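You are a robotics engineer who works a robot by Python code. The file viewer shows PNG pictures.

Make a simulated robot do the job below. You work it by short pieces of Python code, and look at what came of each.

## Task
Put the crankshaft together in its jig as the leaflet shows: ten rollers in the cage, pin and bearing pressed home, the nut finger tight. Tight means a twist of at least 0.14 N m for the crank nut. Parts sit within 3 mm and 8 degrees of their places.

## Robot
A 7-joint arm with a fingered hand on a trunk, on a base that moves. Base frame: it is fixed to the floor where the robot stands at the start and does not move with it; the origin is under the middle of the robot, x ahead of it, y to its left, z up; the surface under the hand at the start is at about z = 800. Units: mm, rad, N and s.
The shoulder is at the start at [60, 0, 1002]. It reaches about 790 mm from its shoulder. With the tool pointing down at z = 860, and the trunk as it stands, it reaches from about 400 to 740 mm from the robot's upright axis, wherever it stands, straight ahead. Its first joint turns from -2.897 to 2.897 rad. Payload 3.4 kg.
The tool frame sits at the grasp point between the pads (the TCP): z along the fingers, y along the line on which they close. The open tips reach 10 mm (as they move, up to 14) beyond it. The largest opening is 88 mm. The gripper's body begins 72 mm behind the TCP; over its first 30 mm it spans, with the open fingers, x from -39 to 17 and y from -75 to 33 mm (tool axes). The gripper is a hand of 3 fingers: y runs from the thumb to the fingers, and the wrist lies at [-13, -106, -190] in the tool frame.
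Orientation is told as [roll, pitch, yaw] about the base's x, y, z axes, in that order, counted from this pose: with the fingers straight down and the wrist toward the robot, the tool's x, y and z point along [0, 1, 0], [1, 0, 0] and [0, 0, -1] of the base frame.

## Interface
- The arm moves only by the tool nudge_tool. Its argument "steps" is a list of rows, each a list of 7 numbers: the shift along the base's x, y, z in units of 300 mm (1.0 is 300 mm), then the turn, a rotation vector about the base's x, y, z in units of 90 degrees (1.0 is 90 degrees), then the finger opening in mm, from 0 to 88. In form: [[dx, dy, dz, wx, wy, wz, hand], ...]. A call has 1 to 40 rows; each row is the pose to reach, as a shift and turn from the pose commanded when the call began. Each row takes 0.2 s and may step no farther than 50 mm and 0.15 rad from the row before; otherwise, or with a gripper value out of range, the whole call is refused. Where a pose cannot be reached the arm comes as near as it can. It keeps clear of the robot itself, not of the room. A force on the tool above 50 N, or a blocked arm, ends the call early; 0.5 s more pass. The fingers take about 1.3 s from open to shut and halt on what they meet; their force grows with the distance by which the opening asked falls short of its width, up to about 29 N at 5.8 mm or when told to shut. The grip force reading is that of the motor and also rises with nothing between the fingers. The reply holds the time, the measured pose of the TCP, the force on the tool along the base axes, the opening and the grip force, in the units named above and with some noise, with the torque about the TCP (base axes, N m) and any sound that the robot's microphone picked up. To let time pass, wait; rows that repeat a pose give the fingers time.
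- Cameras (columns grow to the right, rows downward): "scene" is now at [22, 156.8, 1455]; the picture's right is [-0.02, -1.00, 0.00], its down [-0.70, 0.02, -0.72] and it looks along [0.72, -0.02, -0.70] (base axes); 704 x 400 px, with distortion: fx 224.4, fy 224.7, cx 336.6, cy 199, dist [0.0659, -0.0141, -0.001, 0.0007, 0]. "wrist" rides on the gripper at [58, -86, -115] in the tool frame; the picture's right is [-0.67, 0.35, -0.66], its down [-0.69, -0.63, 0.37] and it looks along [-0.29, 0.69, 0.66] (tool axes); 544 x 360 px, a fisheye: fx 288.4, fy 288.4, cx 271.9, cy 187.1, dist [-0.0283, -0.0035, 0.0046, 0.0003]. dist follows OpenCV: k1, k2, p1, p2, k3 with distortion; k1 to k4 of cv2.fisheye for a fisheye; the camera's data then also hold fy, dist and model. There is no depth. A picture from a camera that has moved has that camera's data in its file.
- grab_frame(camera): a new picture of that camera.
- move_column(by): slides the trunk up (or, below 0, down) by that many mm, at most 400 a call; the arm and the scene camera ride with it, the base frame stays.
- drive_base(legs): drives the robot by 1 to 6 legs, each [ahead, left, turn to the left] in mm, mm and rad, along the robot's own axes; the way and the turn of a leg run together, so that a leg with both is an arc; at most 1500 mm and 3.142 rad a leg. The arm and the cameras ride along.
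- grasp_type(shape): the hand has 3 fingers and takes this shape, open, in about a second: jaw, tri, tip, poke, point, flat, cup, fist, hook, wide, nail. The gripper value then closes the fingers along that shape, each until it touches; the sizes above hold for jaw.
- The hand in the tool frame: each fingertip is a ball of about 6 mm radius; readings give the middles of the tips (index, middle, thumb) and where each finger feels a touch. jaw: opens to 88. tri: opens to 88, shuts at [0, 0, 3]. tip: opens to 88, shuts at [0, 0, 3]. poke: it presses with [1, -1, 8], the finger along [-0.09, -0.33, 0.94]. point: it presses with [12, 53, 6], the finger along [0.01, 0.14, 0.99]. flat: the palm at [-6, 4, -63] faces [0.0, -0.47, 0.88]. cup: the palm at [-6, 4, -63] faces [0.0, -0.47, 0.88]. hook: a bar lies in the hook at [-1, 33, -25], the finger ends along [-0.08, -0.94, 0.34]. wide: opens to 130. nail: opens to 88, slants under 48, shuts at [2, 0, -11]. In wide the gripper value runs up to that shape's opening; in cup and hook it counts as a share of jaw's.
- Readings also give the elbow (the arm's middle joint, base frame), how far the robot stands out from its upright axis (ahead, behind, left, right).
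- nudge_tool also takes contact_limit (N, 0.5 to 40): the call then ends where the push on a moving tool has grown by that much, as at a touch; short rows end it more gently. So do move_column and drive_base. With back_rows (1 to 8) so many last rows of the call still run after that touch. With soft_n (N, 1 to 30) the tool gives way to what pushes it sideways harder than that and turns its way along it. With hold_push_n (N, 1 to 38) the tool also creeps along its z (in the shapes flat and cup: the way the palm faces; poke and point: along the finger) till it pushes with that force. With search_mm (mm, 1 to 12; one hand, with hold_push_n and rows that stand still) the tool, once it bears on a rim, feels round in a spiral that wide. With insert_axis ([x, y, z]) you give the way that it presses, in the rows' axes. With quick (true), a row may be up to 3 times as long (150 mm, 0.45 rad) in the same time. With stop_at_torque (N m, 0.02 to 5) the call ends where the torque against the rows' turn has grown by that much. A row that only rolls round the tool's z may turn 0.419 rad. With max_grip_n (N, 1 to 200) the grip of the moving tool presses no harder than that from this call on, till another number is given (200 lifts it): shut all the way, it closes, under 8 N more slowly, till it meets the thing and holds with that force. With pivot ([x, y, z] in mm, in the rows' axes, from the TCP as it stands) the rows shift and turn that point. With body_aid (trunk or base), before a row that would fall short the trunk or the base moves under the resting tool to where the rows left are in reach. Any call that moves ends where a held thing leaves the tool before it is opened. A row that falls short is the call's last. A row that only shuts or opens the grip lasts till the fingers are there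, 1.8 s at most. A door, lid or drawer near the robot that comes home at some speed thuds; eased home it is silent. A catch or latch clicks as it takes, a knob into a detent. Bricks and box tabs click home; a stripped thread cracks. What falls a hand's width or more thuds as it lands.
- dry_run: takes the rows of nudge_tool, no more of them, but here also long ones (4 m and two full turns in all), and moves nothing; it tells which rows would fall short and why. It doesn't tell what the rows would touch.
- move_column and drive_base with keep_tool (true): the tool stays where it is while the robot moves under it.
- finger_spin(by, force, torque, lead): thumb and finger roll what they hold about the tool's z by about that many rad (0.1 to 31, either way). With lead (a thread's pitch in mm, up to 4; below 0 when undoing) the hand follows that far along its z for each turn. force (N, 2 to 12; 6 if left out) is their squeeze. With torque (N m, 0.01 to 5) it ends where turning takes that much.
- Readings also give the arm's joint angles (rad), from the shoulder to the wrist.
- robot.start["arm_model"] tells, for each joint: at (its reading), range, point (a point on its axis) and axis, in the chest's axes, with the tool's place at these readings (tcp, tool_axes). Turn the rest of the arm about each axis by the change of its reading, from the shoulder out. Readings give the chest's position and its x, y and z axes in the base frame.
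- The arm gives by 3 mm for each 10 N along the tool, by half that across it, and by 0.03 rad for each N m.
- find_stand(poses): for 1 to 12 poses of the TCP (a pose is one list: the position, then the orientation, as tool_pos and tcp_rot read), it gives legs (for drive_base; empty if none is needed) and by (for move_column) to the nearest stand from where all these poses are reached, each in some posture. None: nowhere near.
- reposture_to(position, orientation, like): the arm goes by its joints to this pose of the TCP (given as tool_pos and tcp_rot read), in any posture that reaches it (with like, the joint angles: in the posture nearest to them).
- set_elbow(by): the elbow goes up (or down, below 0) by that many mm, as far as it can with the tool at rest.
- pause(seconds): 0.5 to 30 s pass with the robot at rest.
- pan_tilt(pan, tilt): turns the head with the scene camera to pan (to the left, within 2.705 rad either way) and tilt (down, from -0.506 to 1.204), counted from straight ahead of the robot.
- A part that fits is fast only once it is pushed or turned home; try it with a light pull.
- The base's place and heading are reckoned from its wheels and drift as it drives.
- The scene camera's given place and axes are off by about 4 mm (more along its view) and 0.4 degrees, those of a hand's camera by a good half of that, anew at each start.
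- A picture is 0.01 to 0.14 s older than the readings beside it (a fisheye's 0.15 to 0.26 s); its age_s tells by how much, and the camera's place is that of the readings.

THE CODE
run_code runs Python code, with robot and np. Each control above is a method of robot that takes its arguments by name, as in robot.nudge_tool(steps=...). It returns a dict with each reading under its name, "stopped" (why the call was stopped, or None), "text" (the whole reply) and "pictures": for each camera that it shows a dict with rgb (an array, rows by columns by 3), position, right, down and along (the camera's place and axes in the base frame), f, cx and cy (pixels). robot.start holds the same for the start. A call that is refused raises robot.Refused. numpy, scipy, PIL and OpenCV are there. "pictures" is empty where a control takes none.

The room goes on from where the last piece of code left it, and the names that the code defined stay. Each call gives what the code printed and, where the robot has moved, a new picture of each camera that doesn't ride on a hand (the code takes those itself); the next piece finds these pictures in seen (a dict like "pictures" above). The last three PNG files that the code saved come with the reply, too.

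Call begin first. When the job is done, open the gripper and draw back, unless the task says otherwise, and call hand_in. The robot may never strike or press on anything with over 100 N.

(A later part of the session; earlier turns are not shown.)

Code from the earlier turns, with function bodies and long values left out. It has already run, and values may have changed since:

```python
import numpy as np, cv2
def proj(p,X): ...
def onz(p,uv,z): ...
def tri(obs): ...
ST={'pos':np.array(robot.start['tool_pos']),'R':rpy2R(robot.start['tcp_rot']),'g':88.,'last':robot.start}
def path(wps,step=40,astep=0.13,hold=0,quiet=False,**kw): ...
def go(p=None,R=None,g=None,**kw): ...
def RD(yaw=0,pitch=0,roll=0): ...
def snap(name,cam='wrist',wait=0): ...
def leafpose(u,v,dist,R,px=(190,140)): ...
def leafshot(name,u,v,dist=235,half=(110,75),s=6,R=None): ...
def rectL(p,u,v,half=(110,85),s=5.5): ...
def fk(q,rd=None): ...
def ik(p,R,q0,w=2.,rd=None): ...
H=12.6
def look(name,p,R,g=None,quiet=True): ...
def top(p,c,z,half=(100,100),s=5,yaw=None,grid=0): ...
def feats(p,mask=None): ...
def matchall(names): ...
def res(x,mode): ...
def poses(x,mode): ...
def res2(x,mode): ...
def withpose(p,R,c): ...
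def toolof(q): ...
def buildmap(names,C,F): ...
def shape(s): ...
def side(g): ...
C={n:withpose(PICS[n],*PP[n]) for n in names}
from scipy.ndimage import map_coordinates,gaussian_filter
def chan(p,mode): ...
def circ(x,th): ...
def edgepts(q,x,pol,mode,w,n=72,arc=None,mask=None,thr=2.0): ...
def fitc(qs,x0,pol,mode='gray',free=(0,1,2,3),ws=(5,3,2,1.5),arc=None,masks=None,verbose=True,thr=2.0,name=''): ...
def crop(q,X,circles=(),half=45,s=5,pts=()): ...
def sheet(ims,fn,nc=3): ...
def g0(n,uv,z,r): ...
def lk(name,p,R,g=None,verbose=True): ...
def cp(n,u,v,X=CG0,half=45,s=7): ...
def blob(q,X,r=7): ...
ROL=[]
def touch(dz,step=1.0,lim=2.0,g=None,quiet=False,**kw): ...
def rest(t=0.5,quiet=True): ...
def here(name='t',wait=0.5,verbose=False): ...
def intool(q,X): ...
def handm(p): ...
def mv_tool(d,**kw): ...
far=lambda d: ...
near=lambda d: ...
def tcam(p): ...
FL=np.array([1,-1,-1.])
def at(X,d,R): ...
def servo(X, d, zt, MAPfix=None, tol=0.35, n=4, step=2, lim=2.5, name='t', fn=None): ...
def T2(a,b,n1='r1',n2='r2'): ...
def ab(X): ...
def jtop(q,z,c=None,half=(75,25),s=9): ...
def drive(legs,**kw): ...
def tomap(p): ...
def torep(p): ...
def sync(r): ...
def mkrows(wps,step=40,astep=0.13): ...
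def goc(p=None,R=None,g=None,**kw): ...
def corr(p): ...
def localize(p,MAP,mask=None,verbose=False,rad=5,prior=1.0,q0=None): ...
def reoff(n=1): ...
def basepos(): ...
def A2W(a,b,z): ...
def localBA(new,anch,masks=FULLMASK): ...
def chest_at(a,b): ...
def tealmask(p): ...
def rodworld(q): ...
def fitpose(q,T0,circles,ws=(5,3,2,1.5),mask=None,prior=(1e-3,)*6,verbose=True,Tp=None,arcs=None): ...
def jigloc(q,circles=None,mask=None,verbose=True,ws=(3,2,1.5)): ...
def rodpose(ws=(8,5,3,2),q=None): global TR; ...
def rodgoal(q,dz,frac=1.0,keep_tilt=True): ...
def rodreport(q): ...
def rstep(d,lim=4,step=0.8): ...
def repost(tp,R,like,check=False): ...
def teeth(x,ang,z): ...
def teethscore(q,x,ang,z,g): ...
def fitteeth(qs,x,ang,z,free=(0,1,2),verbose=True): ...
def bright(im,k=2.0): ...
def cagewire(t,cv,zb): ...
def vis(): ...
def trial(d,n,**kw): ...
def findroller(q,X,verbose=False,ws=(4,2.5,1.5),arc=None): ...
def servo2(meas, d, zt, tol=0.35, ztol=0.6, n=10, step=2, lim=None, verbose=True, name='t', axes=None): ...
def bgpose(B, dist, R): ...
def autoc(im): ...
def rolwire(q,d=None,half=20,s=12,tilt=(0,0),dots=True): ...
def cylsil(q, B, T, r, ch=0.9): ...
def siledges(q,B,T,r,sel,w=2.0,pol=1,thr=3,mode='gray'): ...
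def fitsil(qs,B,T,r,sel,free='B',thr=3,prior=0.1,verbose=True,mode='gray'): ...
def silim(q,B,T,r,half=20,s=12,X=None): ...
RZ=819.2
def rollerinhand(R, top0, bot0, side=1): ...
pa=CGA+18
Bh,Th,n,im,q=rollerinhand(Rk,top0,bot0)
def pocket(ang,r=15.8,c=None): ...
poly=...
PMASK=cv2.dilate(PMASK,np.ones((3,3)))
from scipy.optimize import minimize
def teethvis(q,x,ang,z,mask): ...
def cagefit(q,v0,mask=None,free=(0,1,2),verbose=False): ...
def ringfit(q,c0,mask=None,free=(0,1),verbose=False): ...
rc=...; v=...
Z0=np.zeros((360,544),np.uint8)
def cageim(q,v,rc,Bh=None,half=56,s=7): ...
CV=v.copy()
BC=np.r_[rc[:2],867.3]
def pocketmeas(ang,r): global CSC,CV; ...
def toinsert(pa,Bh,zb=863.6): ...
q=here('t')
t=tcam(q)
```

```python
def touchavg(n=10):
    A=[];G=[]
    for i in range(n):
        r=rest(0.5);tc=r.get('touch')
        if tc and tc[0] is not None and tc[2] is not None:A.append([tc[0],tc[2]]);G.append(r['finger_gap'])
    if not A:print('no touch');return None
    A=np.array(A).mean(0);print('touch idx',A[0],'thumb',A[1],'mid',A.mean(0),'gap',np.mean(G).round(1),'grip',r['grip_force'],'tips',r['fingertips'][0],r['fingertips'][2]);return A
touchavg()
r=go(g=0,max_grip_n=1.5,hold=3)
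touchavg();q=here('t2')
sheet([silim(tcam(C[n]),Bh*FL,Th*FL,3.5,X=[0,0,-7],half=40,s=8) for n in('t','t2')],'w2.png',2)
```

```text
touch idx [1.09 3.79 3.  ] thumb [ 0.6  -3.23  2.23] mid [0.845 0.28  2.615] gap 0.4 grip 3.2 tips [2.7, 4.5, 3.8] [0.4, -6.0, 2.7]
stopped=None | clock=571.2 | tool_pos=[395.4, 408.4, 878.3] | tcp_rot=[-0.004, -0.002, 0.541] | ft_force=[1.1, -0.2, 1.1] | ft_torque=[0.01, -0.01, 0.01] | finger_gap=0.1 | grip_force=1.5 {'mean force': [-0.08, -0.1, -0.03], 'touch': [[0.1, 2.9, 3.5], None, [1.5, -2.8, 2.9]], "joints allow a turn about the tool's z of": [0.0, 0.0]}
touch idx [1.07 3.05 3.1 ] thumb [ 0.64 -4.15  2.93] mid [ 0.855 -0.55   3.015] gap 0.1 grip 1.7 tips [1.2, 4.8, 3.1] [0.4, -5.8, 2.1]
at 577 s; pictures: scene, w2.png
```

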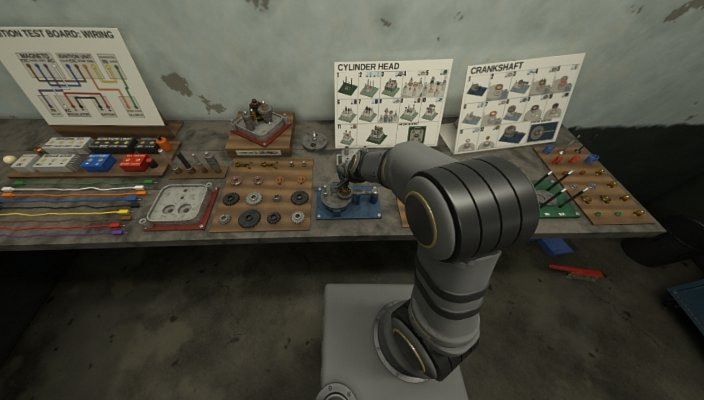

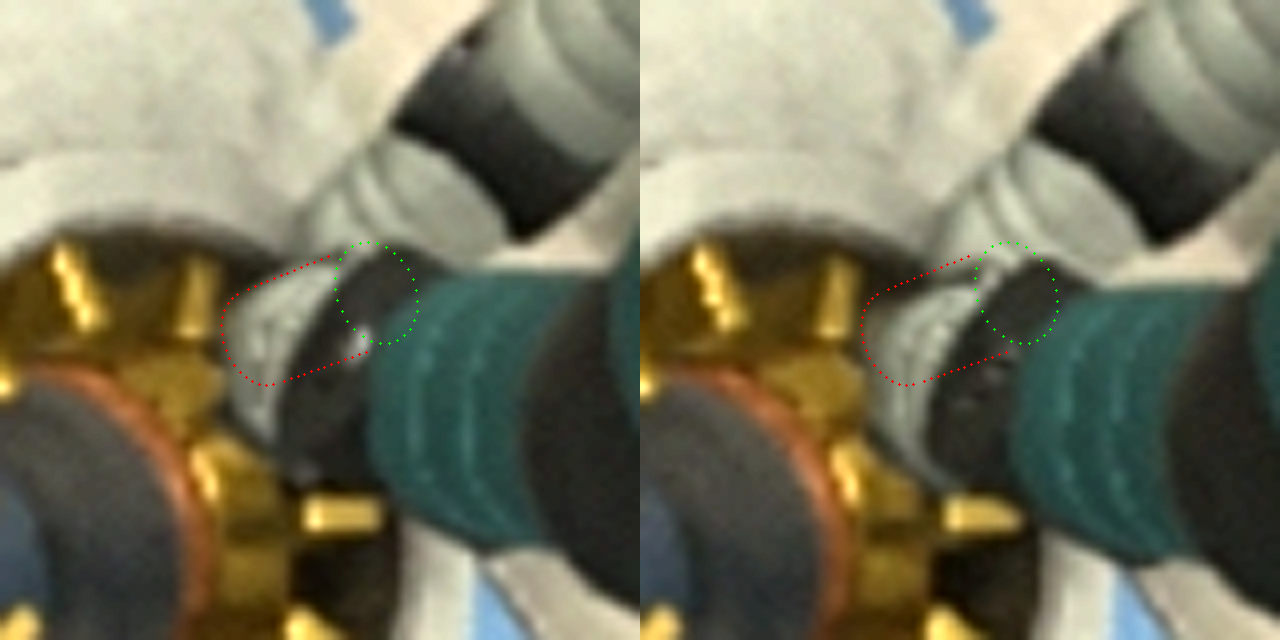

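```python
Bh2=Bh+[0,-0.4,0]
u=np.array([np.cos(np.radians(pa)),np.sin(np.radians(pa))]);axes=(np.array([-u[1],u[0]]),u)
q,X,e,ok=servo2(pocketmeas(pa,15.6),Bh2,863.0+Bh[2],tol=(0.3,0.55),ztol=0.6,n=14,step=1.5,axes=axes)
print('tang,rad,z err',e[:2]@axes[0],e[:2]@axes[1],e[2],'cage',CV,CSC,ST['last']['touch'],ST['last']['mean force'],ST['last']['fingertips'])
ims=[cageim(q,CV,BC,Bh2,half=50)]
if ok:
    r=go(g=13,hold=2);print(r['text'][-300:]);q=here('t3');ims.append(cageim(q,CV,BC,half=50))
sheet(ims,'w1.png',2)
```

```text
err [-0.14  0.41 -0.79];  err [ 0.39  0.42 -0.12];  err [ 0.46  0.22 -0.13]; ok
tang,rad,z err -0.05046887382644287 0.5050688620402214 -0.13028019848388794 cage [381.87  397.99   13.049 863.7  ] 3.8589980498581187 [[0.6, 3.4, 2.8], None, [1.1, -4.8, 3.3]] [0.11, 0.39, -0.36] [[1.2, 4.8, 3.1], [-8.0, -2.6, -41.9], [-0.1, -5.5, 3.0]]
stopped=None | clock=580.9 | tool_pos=[394.4, 409.2, 877.9] | tcp_rot=[-0.004, -0.002, 0.541] | ft_force=[0.1, 0.5, -0.5] | ft_torque=[0.0, 0.04, 0.02] | finger_gap=12.8 | grip_force=0.0 {'mean force': [0.02, -0.21, -0.16], "joints allow a turn about the tool's z of": [0.0, 0.0]}
 [0.0, 0.0]
trunk travel left (down, up): [-485.0, 105.0]
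robot x, y, heading: [-38.5, 177.5, 0.212]
stands out: [511.0, 270.0, 279.0, 271.0]
chest position: [-39.4, 177.4, 1011.1]
chest axes: [[0.9778, 0.2094, 0.0004], [-0.2094, 0.9778, -0.0007], [-0.0005, 0.0006, 1.0]]
head pan, tilt: [0.0, 0.949]
at 581 s; pictures: scene, w1.png
```

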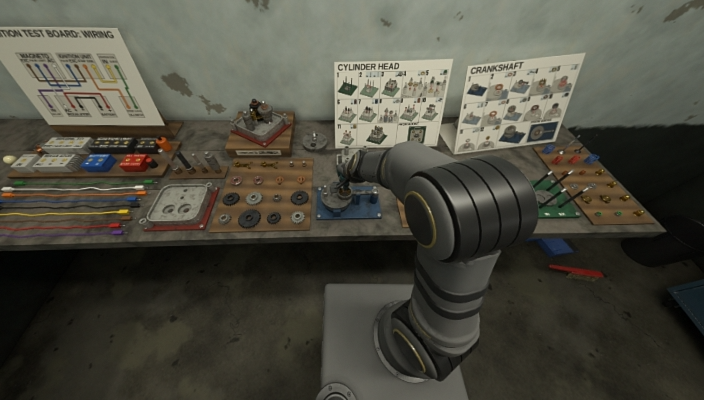

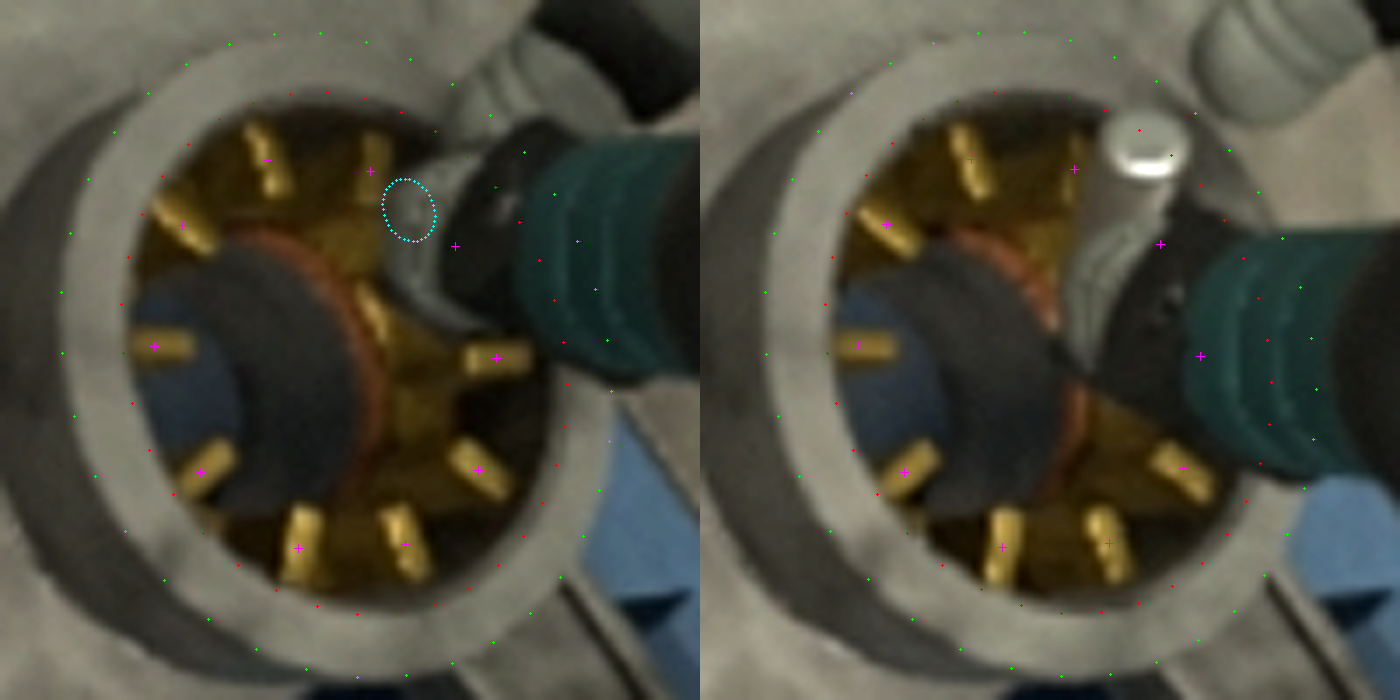

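```python
q=here('t4');print(ST['last'].get('touch'),ST['last']['fingertips'])
P0=pocket(pa,15.8,CV)
im=bright(crop(q,P0+[0,0,3],half=28,s=16),1.8)
im2=bright(crop(q,P0+[0,0,3],[[*P0[:2],867.4,3.5],[*P0[:2],863.7,3.5],[*P0[:2],877.5,3.5]],half=28,s=16,pts=list(teeth(CV,CV[2],863.7))),1.8)
sheet([im[:,100:800],im2[:,100:800]],'w1.png',2)
c=np.round(proj(q,P0+[0,0,3]))
uvt=(np.array([1145-700,145])+.5)/7-.5+np.round(proj(q,np.array([*BC[:2],866])))-50
for z in(868,870,872,874,876):
    d=onz(q,uvt,z)-P0;print(z,'tang',d[:2]@axes[0],'rad',d[:2]@axes[1])
```

```text
None [[0.5, 11.7, 3.7], [-7.5, -3.3, -40.1], [-0.3, -14.7, 1.6]]
868 tang 2.4451905208016127 rad 2.649575136089464
870 tang 3.328758954548858 rad 1.2224967994161708
872 tang 4.212327388296083 rad -0.2045815372572007
874 tang 5.0958958220433574 rad -1.6316598739305423
876 tang 5.979464255790554 rad -3.0587382106038654
at 582 s; pictures: scene, w1.png
```

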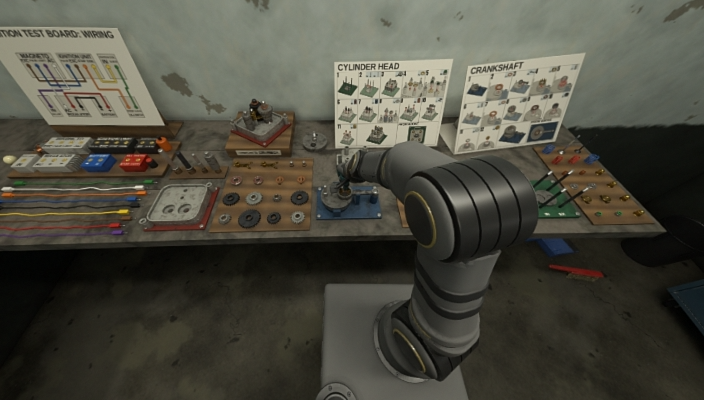

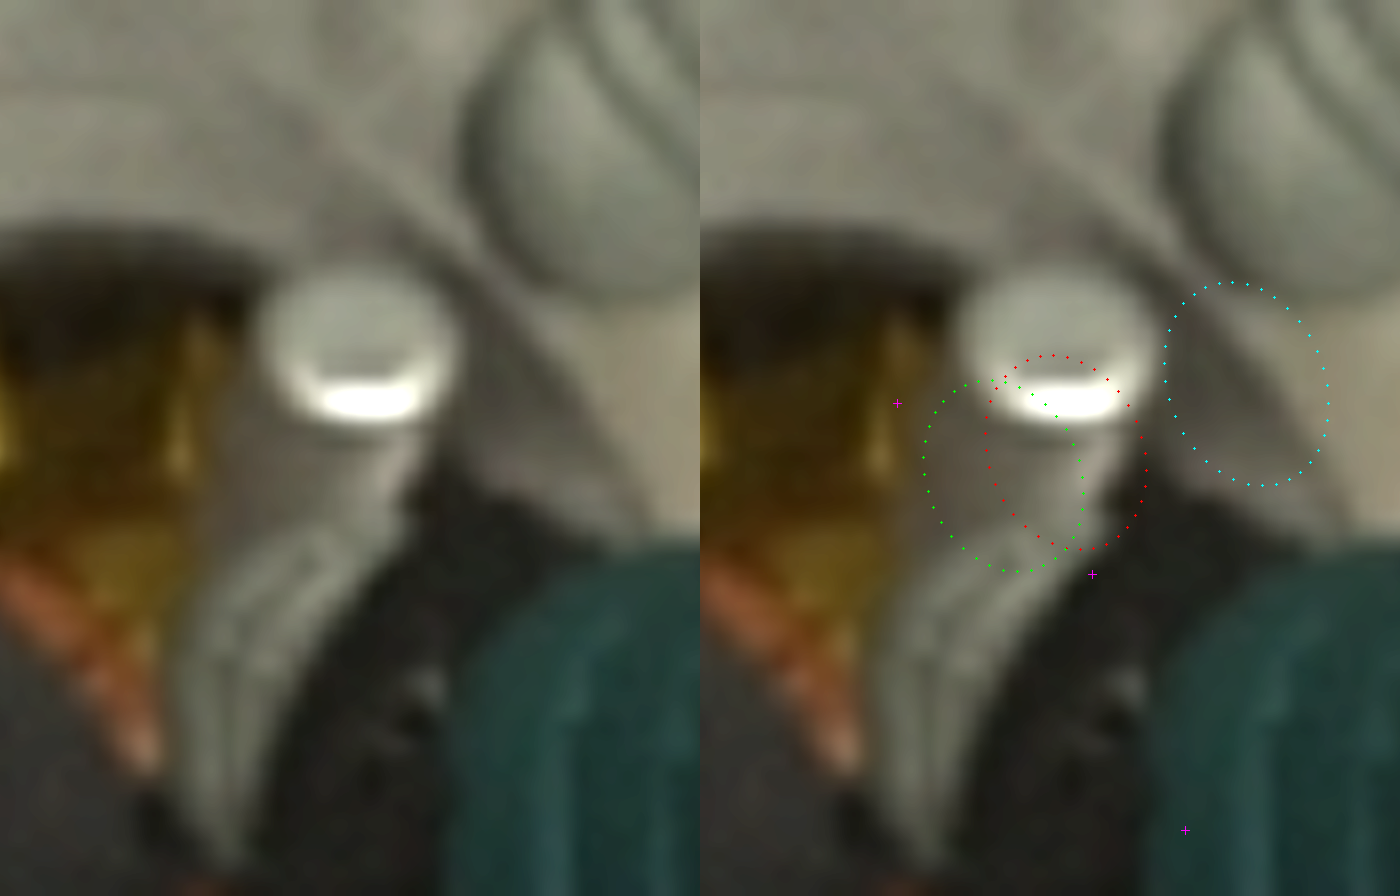

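```python
r=go(ST['pos']+[0,0,20],step=3,quiet=True)
qa=here('v1');qb=lk('v2',A2W(505,280,915),RD(H,15));qc=lk('v3',[385,392,905],RD(-40));qd=lk('v4',[400,400,905],RD(75))
sheet([bright(crop(x,P0+[0,0,3],half=32,s=11),1.5) for x in(qa,qb,qc,qd)],'w1.png',2)
```

```text
loc 710 [-0.438  2.01   1.192  1.073 -1.104  0.352] 0.13
loc 211 [-0.595  0.505 -0.403  0.766 -0.476  0.571] 0.22
loc 92 [ 0.572 -2.658  2.245 -0.026 -0.069  0.462] 0.25
at 593 s; pictures: scene, w1.png
```

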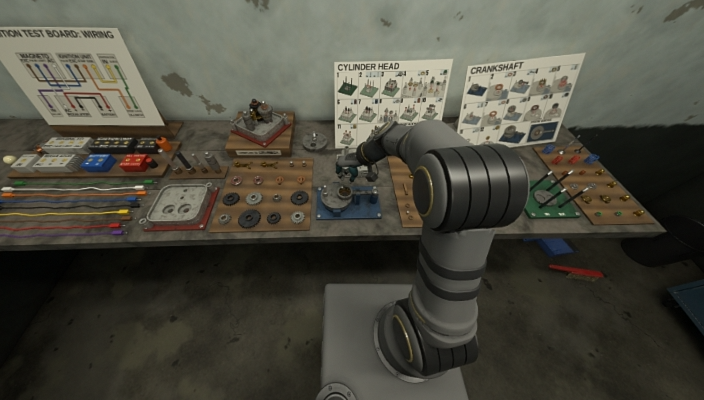

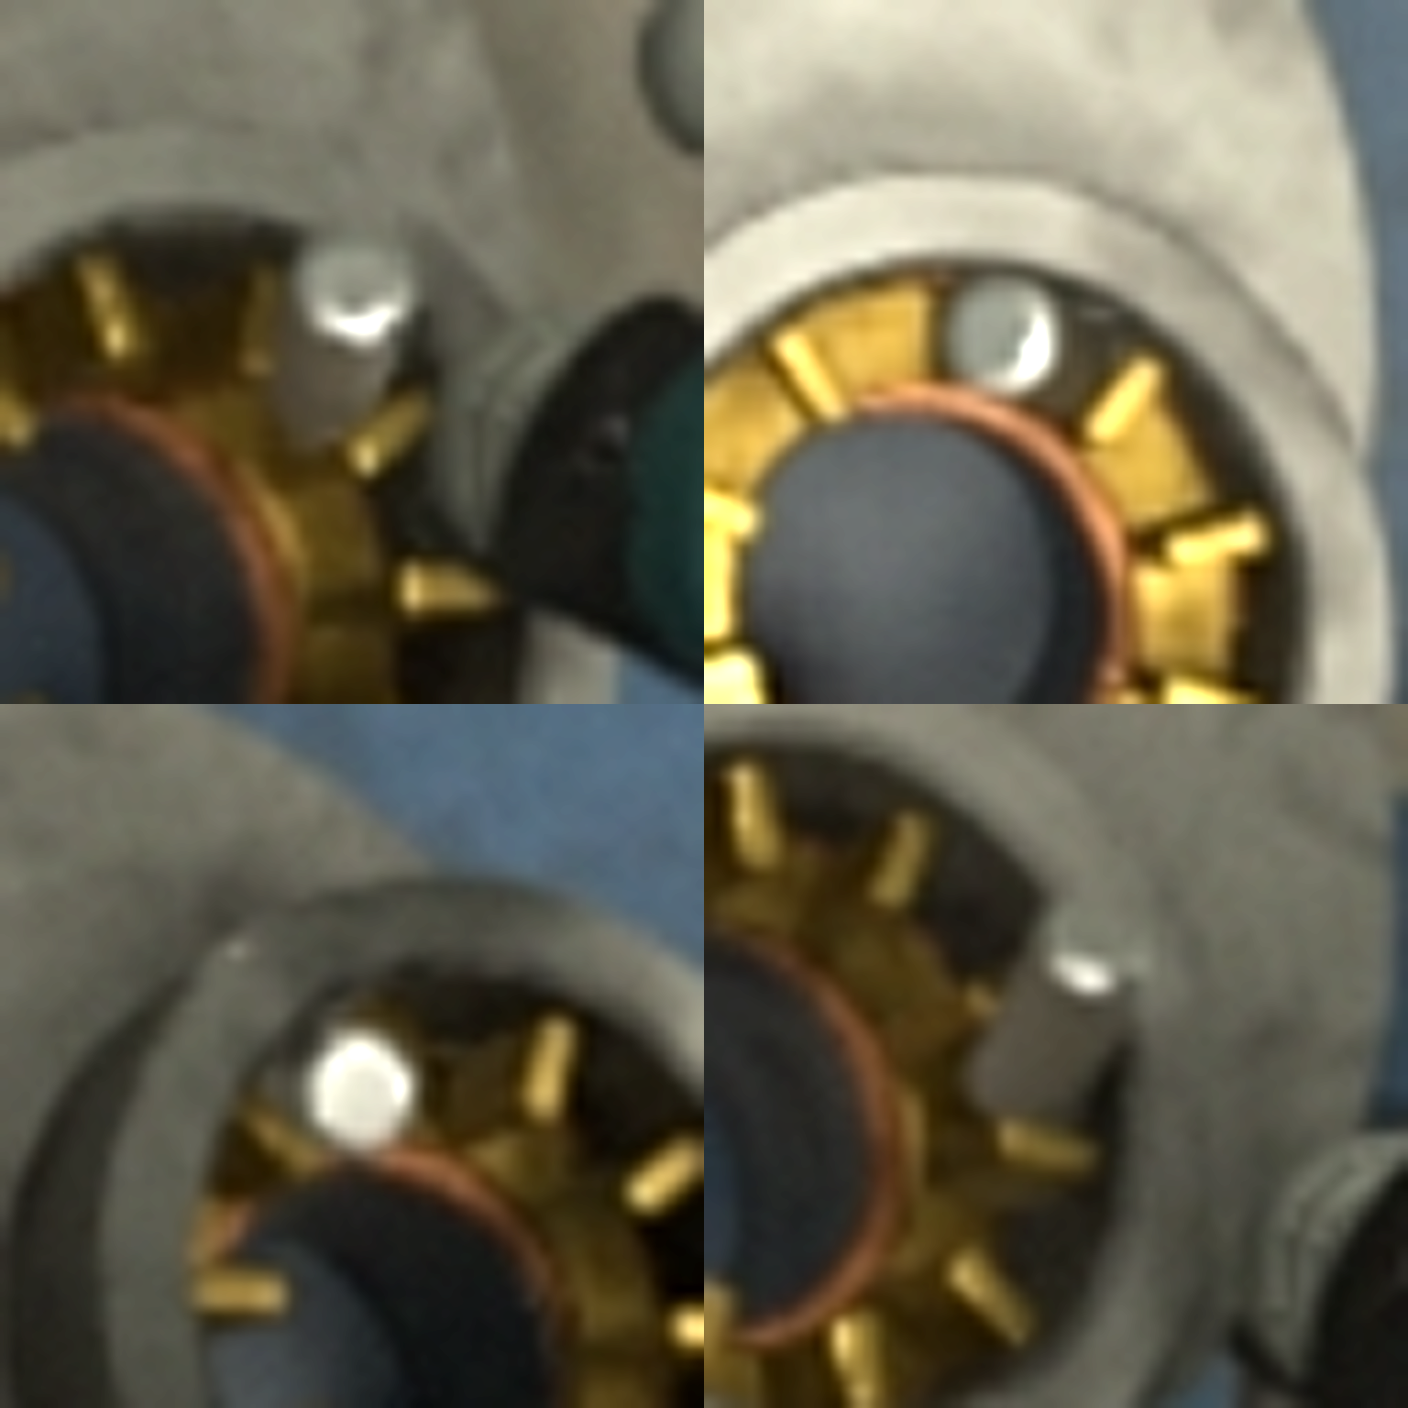

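```python
import inspect
P0=pocket(30.9,15.8,CV)
sheet([crop(C[k],P0+[0,0,3],half=45,s=6) for k in['v1','v2','v3','v4']],'a.png',nc=2)
print(CV,BC,ST['pos'])
```

```text
[381.87  397.99   13.049 863.7  ] [381.6   397.803 867.3  ] [400. 400. 905.]
at 593 s; pictures: a.png
```

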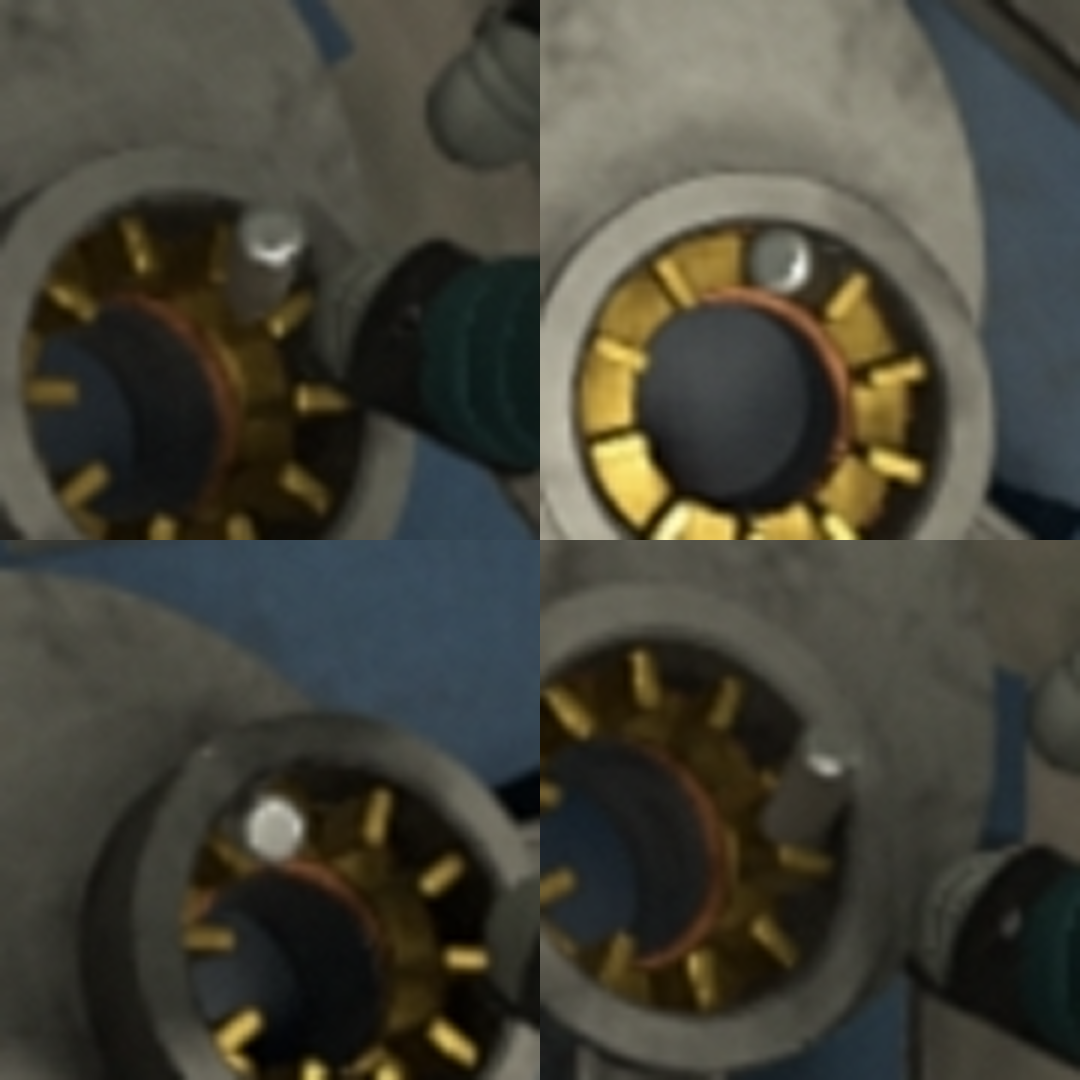

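```python
def uncrop(q,X,xy,half,s):
    c=np.round(proj(q,np.array(X[:3],float)))
    return (np.array(xy,float)+.5)/s-.5-half+c
Xc=P0+[0,0,3]
obs=[(C[k],uncrop(C[k],Xc,xy,45,6)) for k,xy in zip(['v1','v2','v3','v4'],[(271,236),(240,260),(273,286),(284,208)])]
T,res=tri(obs);print(T,res)
def polar(X,c=None):
    c=CV if c is None else c
    d=np.array(X[:2])-c[:2];return np.round([np.hypot(*d),np.degrees(np.arctan2(d[1],d[0]))],2)
print(polar(T),P0)
for k in ['v1','v2','v3','v4']:
    d=C[k]['position']-T;print(k,d/np.linalg.norm(d),np.linalg.norm(d))
sheet([bright(crop(C[k],T,[[*T,3.5]],half=22,s=12,pts=list(teeth(CV,CV[2],CV[3]))),1.8) for k in['v1','v2','v3','v4']],'a.png',nc=2)
```

```text
[392.145 409.64  872.911] [array([-0. , -0.1]), array([-0.4,  0.1]), array([-0.2,  0.8]), array([0.9, 0.7])]
[15.53 48.59] [395.427 406.104 863.5  ]
v1 [-0.585  0.01   0.811] 171.0243106123289
v2 [-0.14   0.092  0.986] 176.17671878113828
v3 [-0.209  0.466  0.86 ] 170.7763149232338
v4 [-0.386 -0.435  0.813] 178.4088384447248
at 593 s; pictures: a.png
```

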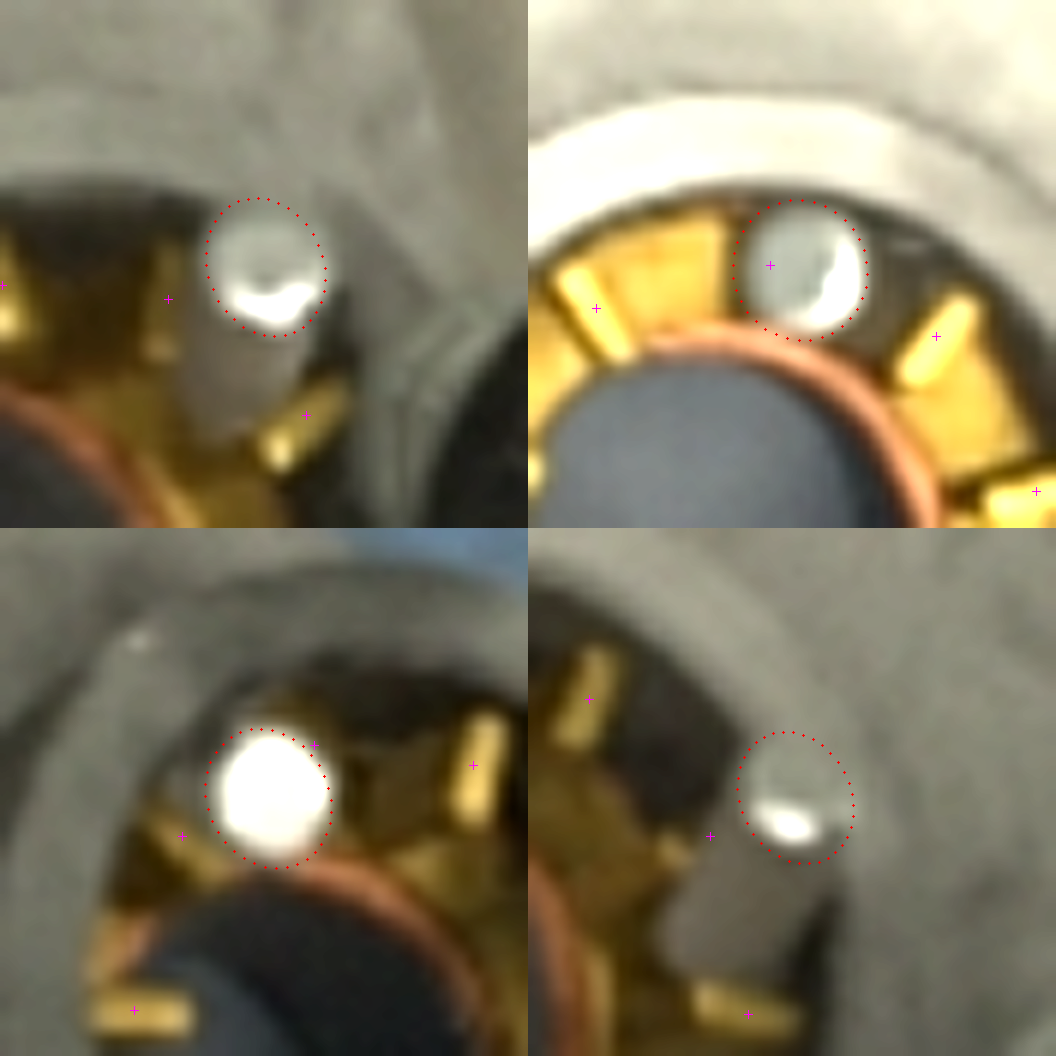

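```python
RT=T.copy()
R=RD(H)
r=go([370,410,910],R,50,quiet=True);r=rest(0.5);print(r['fingertips'],r['finger_gap'],r['joints'] if 'joints' in r else r.keys())
di=np.array(r['fingertips'][0])-[0.6,0,0]
def pol2(ang,r_,z=0):return np.array([CV[0]+r_*np.cos(np.radians(ang)),CV[1]+r_*np.sin(np.radians(ang)),z])
S=pol2(102,13.5,885)
go(at(S,di,R),quiet=True,step=15)
q=here('t');t,Rm=toolof(q);print(t+Rm@di,S)
sheet([bright(crop(q,RT,[[*RT,3.5]],half=70,s=6,pts=[t+Rm@di,t+Rm@np.array(r['fingertips'][2])]),1.6)],'a.png',nc=1)
```

```text
[[-0.2, 31.2, 4.6], [-7.5, -3.3, -40.1], [-0.9, -30.9, 1.9]] 49.1 dict_keys(['stopped', 'text', 'clock', 'tool_pos', 'tcp_rot', 'ft_force', 'mean force', 'ft_torque', 'finger_gap', 'grip_force', 'shape', 'fingertips', 'joint angles', 'elbow', 'trunk travel left (down, up)', 'robot x, y, heading', 'stands out', 'chest position', 'chest axes', 'head pan, tilt', 'pictures'])
[379.027 409.778 884.836] [379.063 411.195 885.   ]
at 597 s; pictures: scene, a.png
```

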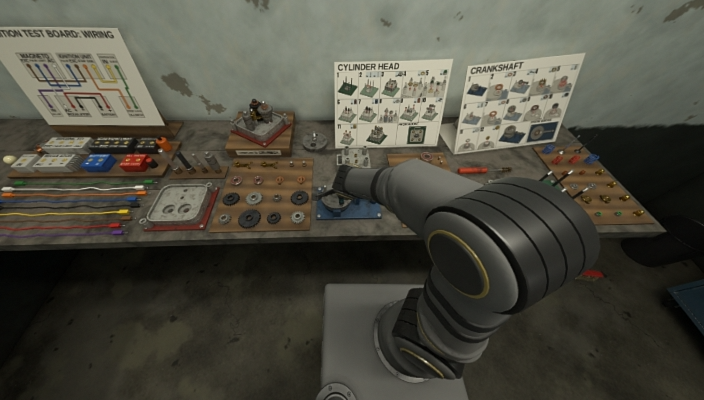

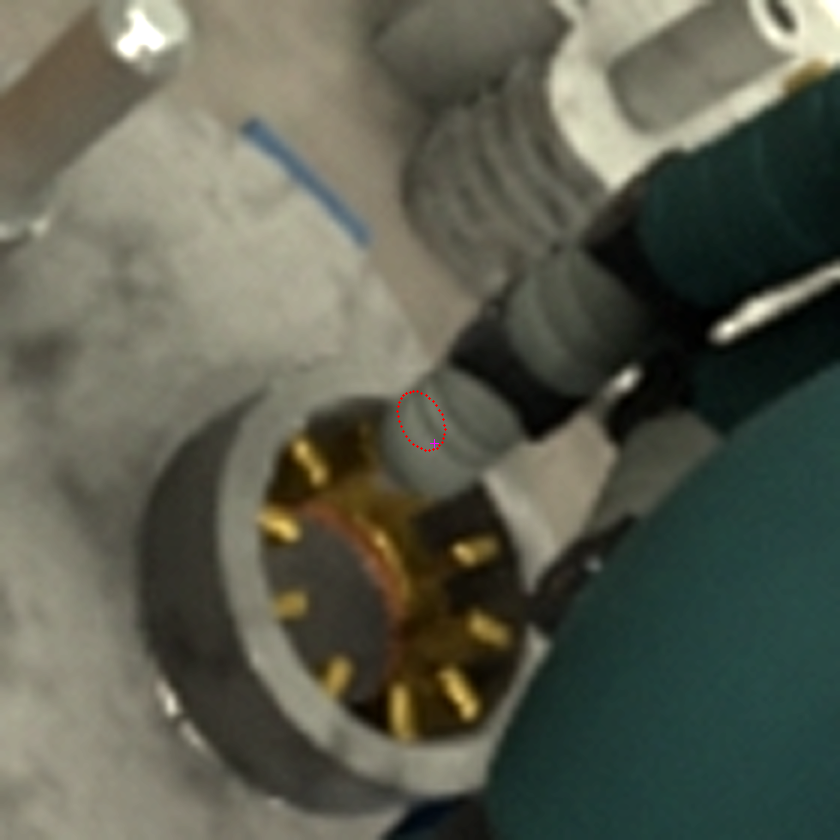

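```python
def tipto(X,di,tol=0.7,n=4,step=2,lim=2.0):
    X=np.array(X,float)
    return servo2(lambda q:X,di,X[2]-(ST['R']@di)[2],tol=tol,ztol=tol,n=n,step=step,lim=lim)
ims=[]
for ang,r_,z in[(100,13.5,876),(98,14,872.2),(90,14.3,872),(83,14.5,872)]:
    q,X,e,ok=tipto(pol2(ang,r_,z),di,n=3);t,Rm=toolof(q);print(ang,polar(t+Rm@di),(t+Rm@di)[2],ST['last'].get('touch'),ST['last']['mean force'])
    ims.append(bright(crop(q,RT,[[*RT,3.5]],half=40,s=6,pts=[t+Rm@di]),1.8))
sheet(ims,'a.png',nc=2)
```

```text
err [ 0.43  1.43 -8.92];  err [-0.82  0.33 -0.73];  err [-0.27  0.18 -0.06]; ok
100 [13.28 98.97] 875.9246928912536 None [0.09, 0.0, 0.27]
  err [ 0.02  0.74 -3.85];  err [ 0.14 -0.91 -0.11];  err [ 0.76 -0.46 -0.27];  err [-0.13 -0.23  0.34]; ok
98 [14.21 97.35] 871.7263725270549 None [-0.09, -0.04, 0.02]
  err [1.91 0.14 0.09];  err [ 0.03  1.16 -0.74];  err [-0.46  0.2   0.6 ]; ok
90 [14.11 88.15] 871.2442540689988 None [0.13, 0.59, 0.35]
  err [1.16 0.28 0.74];  err [ 0.77 -0.46 -0.08];  err [-0.15  0.7   0.24];  err [-0.54 -0.1  -0.58]; ok
83 [14.67 80.96] 872.4338043647122 None [0.06, -0.32, 0.36]
at 611 s; pictures: scene, a.png
```

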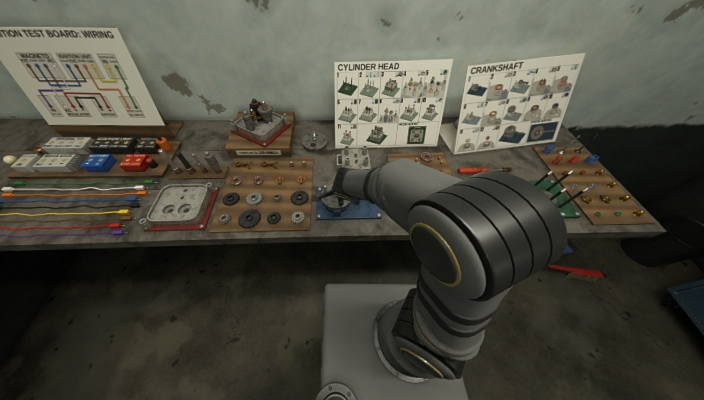

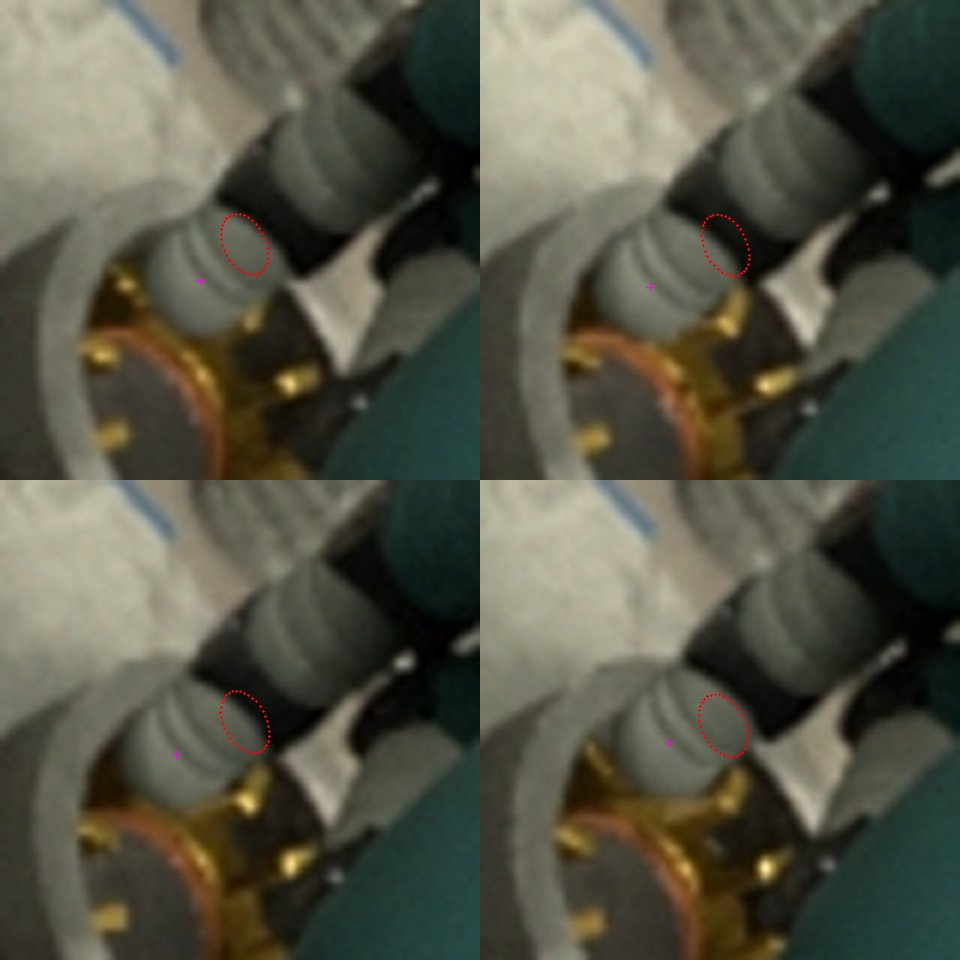

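```python
for ang,r_,z in[(75,14.5,872.2),(70,14.5,872.4)]:
    q,X,e,ok=tipto(pol2(ang,r_,z),di,n=1,step=1);t,Rm=toolof(q);print(ang,polar(t+Rm@di),(t+Rm@di)[2],ST['last'].get('touch'),ST['last']['mean force'],ST['last'].get('sound'))
go(ST['pos']+pol2(88,13,3)-pol2(70,14.5,0),step=1.5,quiet=True)
go(ST['pos']+[0,0,25],step=10,quiet=True)
lk('v1',[385,390,900],RD(H));lk('v2',[400,400,905],RD(60))
sheet([bright(crop(C[k],P0,[[*P0[:2],867.2,3.5]],half=40,s=8),1.8) for k in['v1','v2']],'a.png',nc=2)
```

```text
err [ 1.44 -0.48 -0.25];  err [ 0.77 -0.33 -0.08]; not reached
75 [14.64 78.26] 872.1316976483077 None [0.22, -0.38, -0.05] None
  err [ 2.32 -0.69 -0.35];  err [0.32 0.65 0.29]; not reached
70 [13.78 70.33] 871.9644335212812 None [-0.01, -0.24, 0.02] None
loc 552 [ 0.879 -0.073  0.027  0.5   -0.478  0.374] 0.15
loc 128 [ 0.365 -0.444  0.624  0.053 -0.238  0.286] 0.21
at 621 s; pictures: scene, a.png
```

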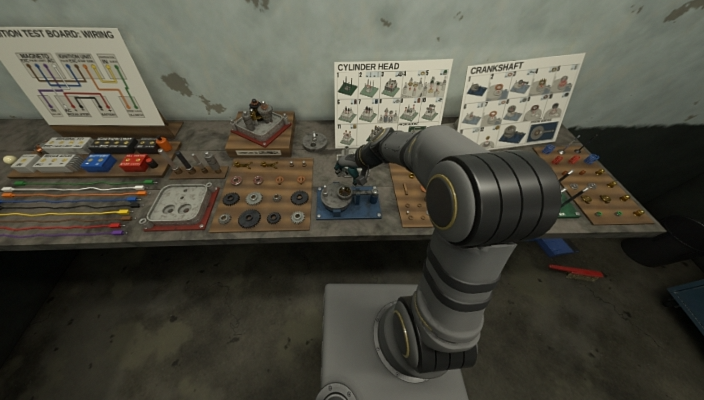

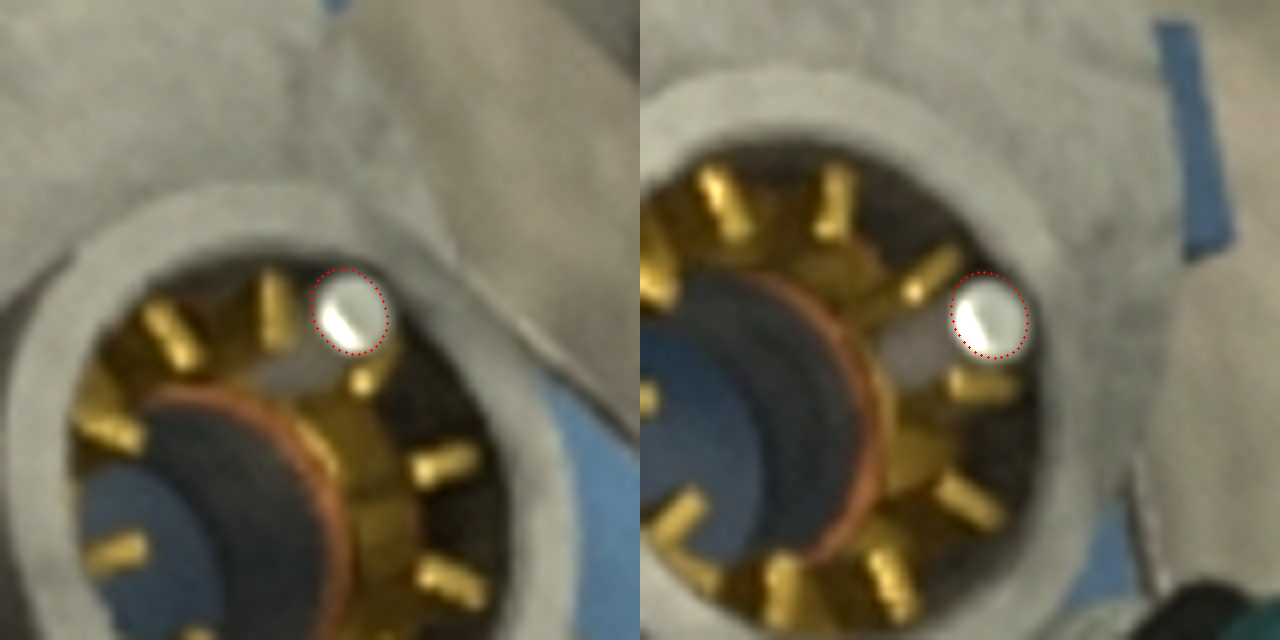

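```python
go([400,380,930],RD(H),None,quiet=True)
shape('nail')
ims=[]
for g in(20,12,7,0):
    go(None,None,g,quiet=True,hold=2);r=rest(0.5);p=snap('n%d'%g);t=tcam(p)
    print(g,r['finger_gap'],r['fingertips'])
    f=np.array(r['fingertips'])
    ims.append(bright(crop(t,[0,0,8],half=36,s=7,pts=[f[0]*FL,f[2]*FL,np.array([0,0,-3.8])*FL]),1.8))
sheet(ims,'a.png',nc=2)
```

```text
20 20.2 [[2.0, 16.1, -10.0], [-7.5, -3.3, -40.1], [0.4, -17.4, -12.6]]
12 13.1 [[1.8, 12.3, -10.0], [-7.2, -2.8, -38.6], [2.3, -12.6, -11.0]]
7 7.8 [[1.4, 10.1, -10.4], [-7.1, -4.3, -38.9], [1.9, -10.1, -11.1]]
0 0.0 [[2.9, 3.3, -9.6], [-6.8, -3.2, -42.5], [2.0, -5.4, -11.3]]
at 633 s; pictures: scene, a.png
```

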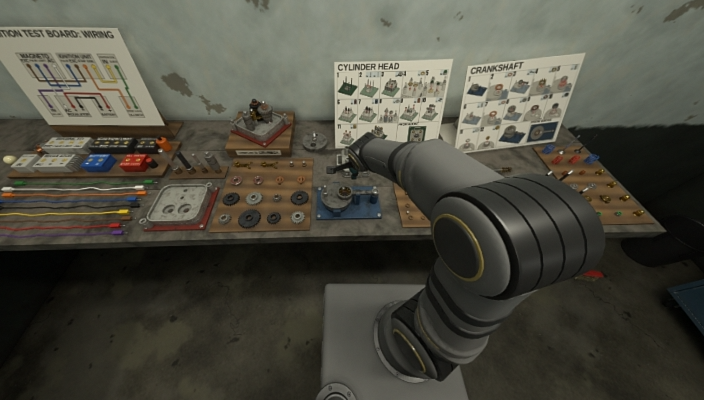

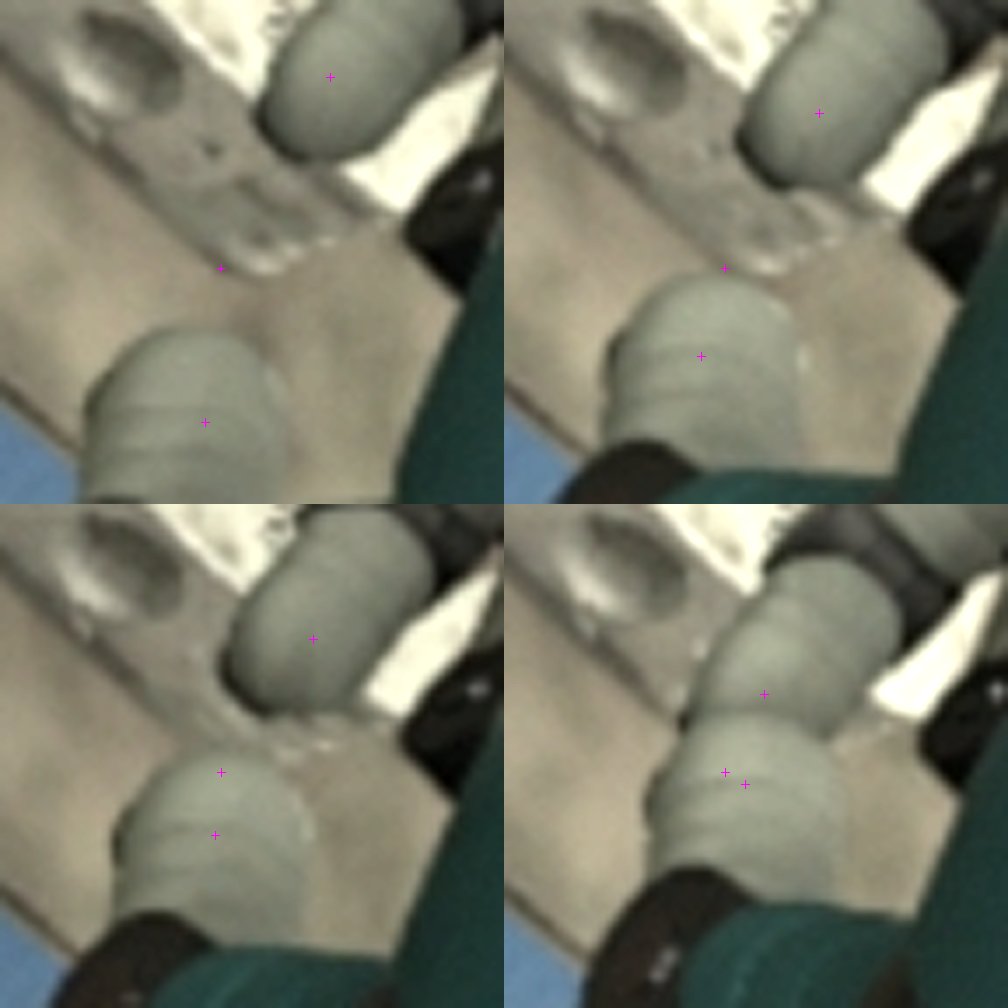

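```python
shape('tip');go(None,None,18,quiet=True,hold=1)
LEFT=set(range(1,10))
def obst(k):
    O=[(ROL[j][:2],3.5) for j in LEFT if j!=k]+[(np.array([655.3,122.1]),23.5),(np.array([578.5,118.8]),20),(np.array([548.3,175.2]),11),(np.array([498.,122.3]),22),(np.array([449.4,119.7]),12+25)]
    return O
def pickyaw(k):
    best=None
    for y in np.arange(-45,80,5):
        u=np.array([np.cos(np.radians(y)),np.sin(np.radians(y))])
        c=min(np.linalg.norm(ROL[k][:2]+s*u*d-o)-r_-7.3 for o,r_ in obst(k) for s in(1,-1) for d in(10,16,19))
        sc=min(c,6)-0.02*abs(y-H)
        if best is None or sc>best[0]:best=(sc,y,c)
    return best[1:]
for k in sorted(LEFT):print(k,ROL[k],pickyaw(k))
dR1=np.array([.2,.2,1.4])
def pickroller(k,zg=820.6,g=4,yaw=None):
    y=pickyaw(k)[0] if yaw is None else yaw;R=RD(y);X0=np.r_[ROL[k][:2],RZ]
    cur=ST['pos']
    path([(np.r_[cur[:2],max(cur[2],915)],None,None),(np.r_[X0[:2],915],R,18),(np.r_[X0[:2],845],R,18)],step=35,astep=0.12,quiet=True)
    q=here('p');x=findroller(q,X0,ws=(6,4,2.5,1.5));print('roller at',x[:2],'vs',X0[:2]);
    if np.linalg.norm(x[:2]-X0[:2])>3:print('!! off');return False,[bright(crop(q,x,[x],half=30,s=8),1.5)]
    X0=x[:3]
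    q,X,e,ok=servo2(lambda q:findroller(q,X0),dR1,829,tol=0.8,ztol=1.0,n=4,step=6)
    X0=X[:3]
    q,X,e,ok=servo2(lambda q:findroller(q,X0,ws=(2.5,1.5)),dR1,zg,tol=0.45,ztol=0.35,n=16,step=3)
    ims=[bright(crop(q,X,[X],half=30,s=8),1.5)]
    if not ok:return False,ims
    r=go(None,None,g,max_grip_n=3,hold=2,quiet=True);r=rest(0.5);print('gap',r['finger_gap'],'grip',r['grip_force'],'tips',r['fingertips'],'touch',r.get('touch'))
    q2=here('p2');ims.append(bright(crop(q2,X,[X],half=30,s=8),1.5))
    go(ST['pos']+[0,0,20],step=5,quiet=True);r=rest(0.5);print('gap',r['finger_gap'],'grip',r['grip_force'],'touch',r.get('touch'))
    q3=here('p3');t,Rm=toolof(q3);ims.append(bright(crop(q3,t+[0,0,-8],[X],half=30,s=8),1.5))
    return True,ims
ok,ims=pickroller(1);sheet(ims,'a.png',nc=3)
```

```text
1 [587.427 156.812 819.458] (np.int64(-45), np.float64(5.3829571255269295))
2 [613.614 153.341 819.186] (np.int64(75), np.float64(5.041526355335786))
3 [631.878 160.71  819.175] (np.int64(70), np.float64(4.112151628576185))
4 [659.063  75.23  819.177] (np.int64(-30), np.float64(6.5844087486944085))
5 [637.257  67.77  819.343] (np.int64(-30), np.float64(6.5844087486944085))
6 [540.152  84.681 818.929] (np.int64(25), np.float64(5.796648797421345))
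7 [557.516  51.564 818.717] (np.int64(15), np.float64(25.727789736145073))
8 [508.994  85.662 818.588] (np.int64(30), np.float64(7.256179672437416))
9 [378.761 185.5   819.332] (np.int64(15), np.float64(43.64781677104834))
roller at [588.566 157.422] vs [587.427 156.812]
  err [ -0.61  -0.18 -14.01];  err [ 0.14 -0.46 -1.16];  err [0.45 1.62 0.17];  err [-0.48 -0.51 -1.49];  err [ 0.01  0.2  -0.13]; ok
  err [ 0.08  0.27 -8.45];  err [-0.   -0.95  0.14];  err [-0.43  0.02  0.35];  err [-0.86  0.8  -0.06];  err [ 0.15  0.24 -0.5 ];  err [ 1.02  0.02 -0.09];  err [ 0.16 -0.92 -0.03];  err [0.61 1.53 0.68];  err [-0.24 -0.05  0.02]; ok
gap 5.2 grip 3.1 tips [[0.9, 7.2, 4.0], [-7.4, -3.0, -44.0], [-0.4, -8.8, 1.8]] touch [[0.9, 2.9, 2.2], None, [0.6, -3.5, 2.3]]
gap 5.2 grip 2.9 touch [[1.2, 2.5, 3.0], None, [-0.6, -3.4, 1.9]]
at 659 s; pictures: scene, a.png
```

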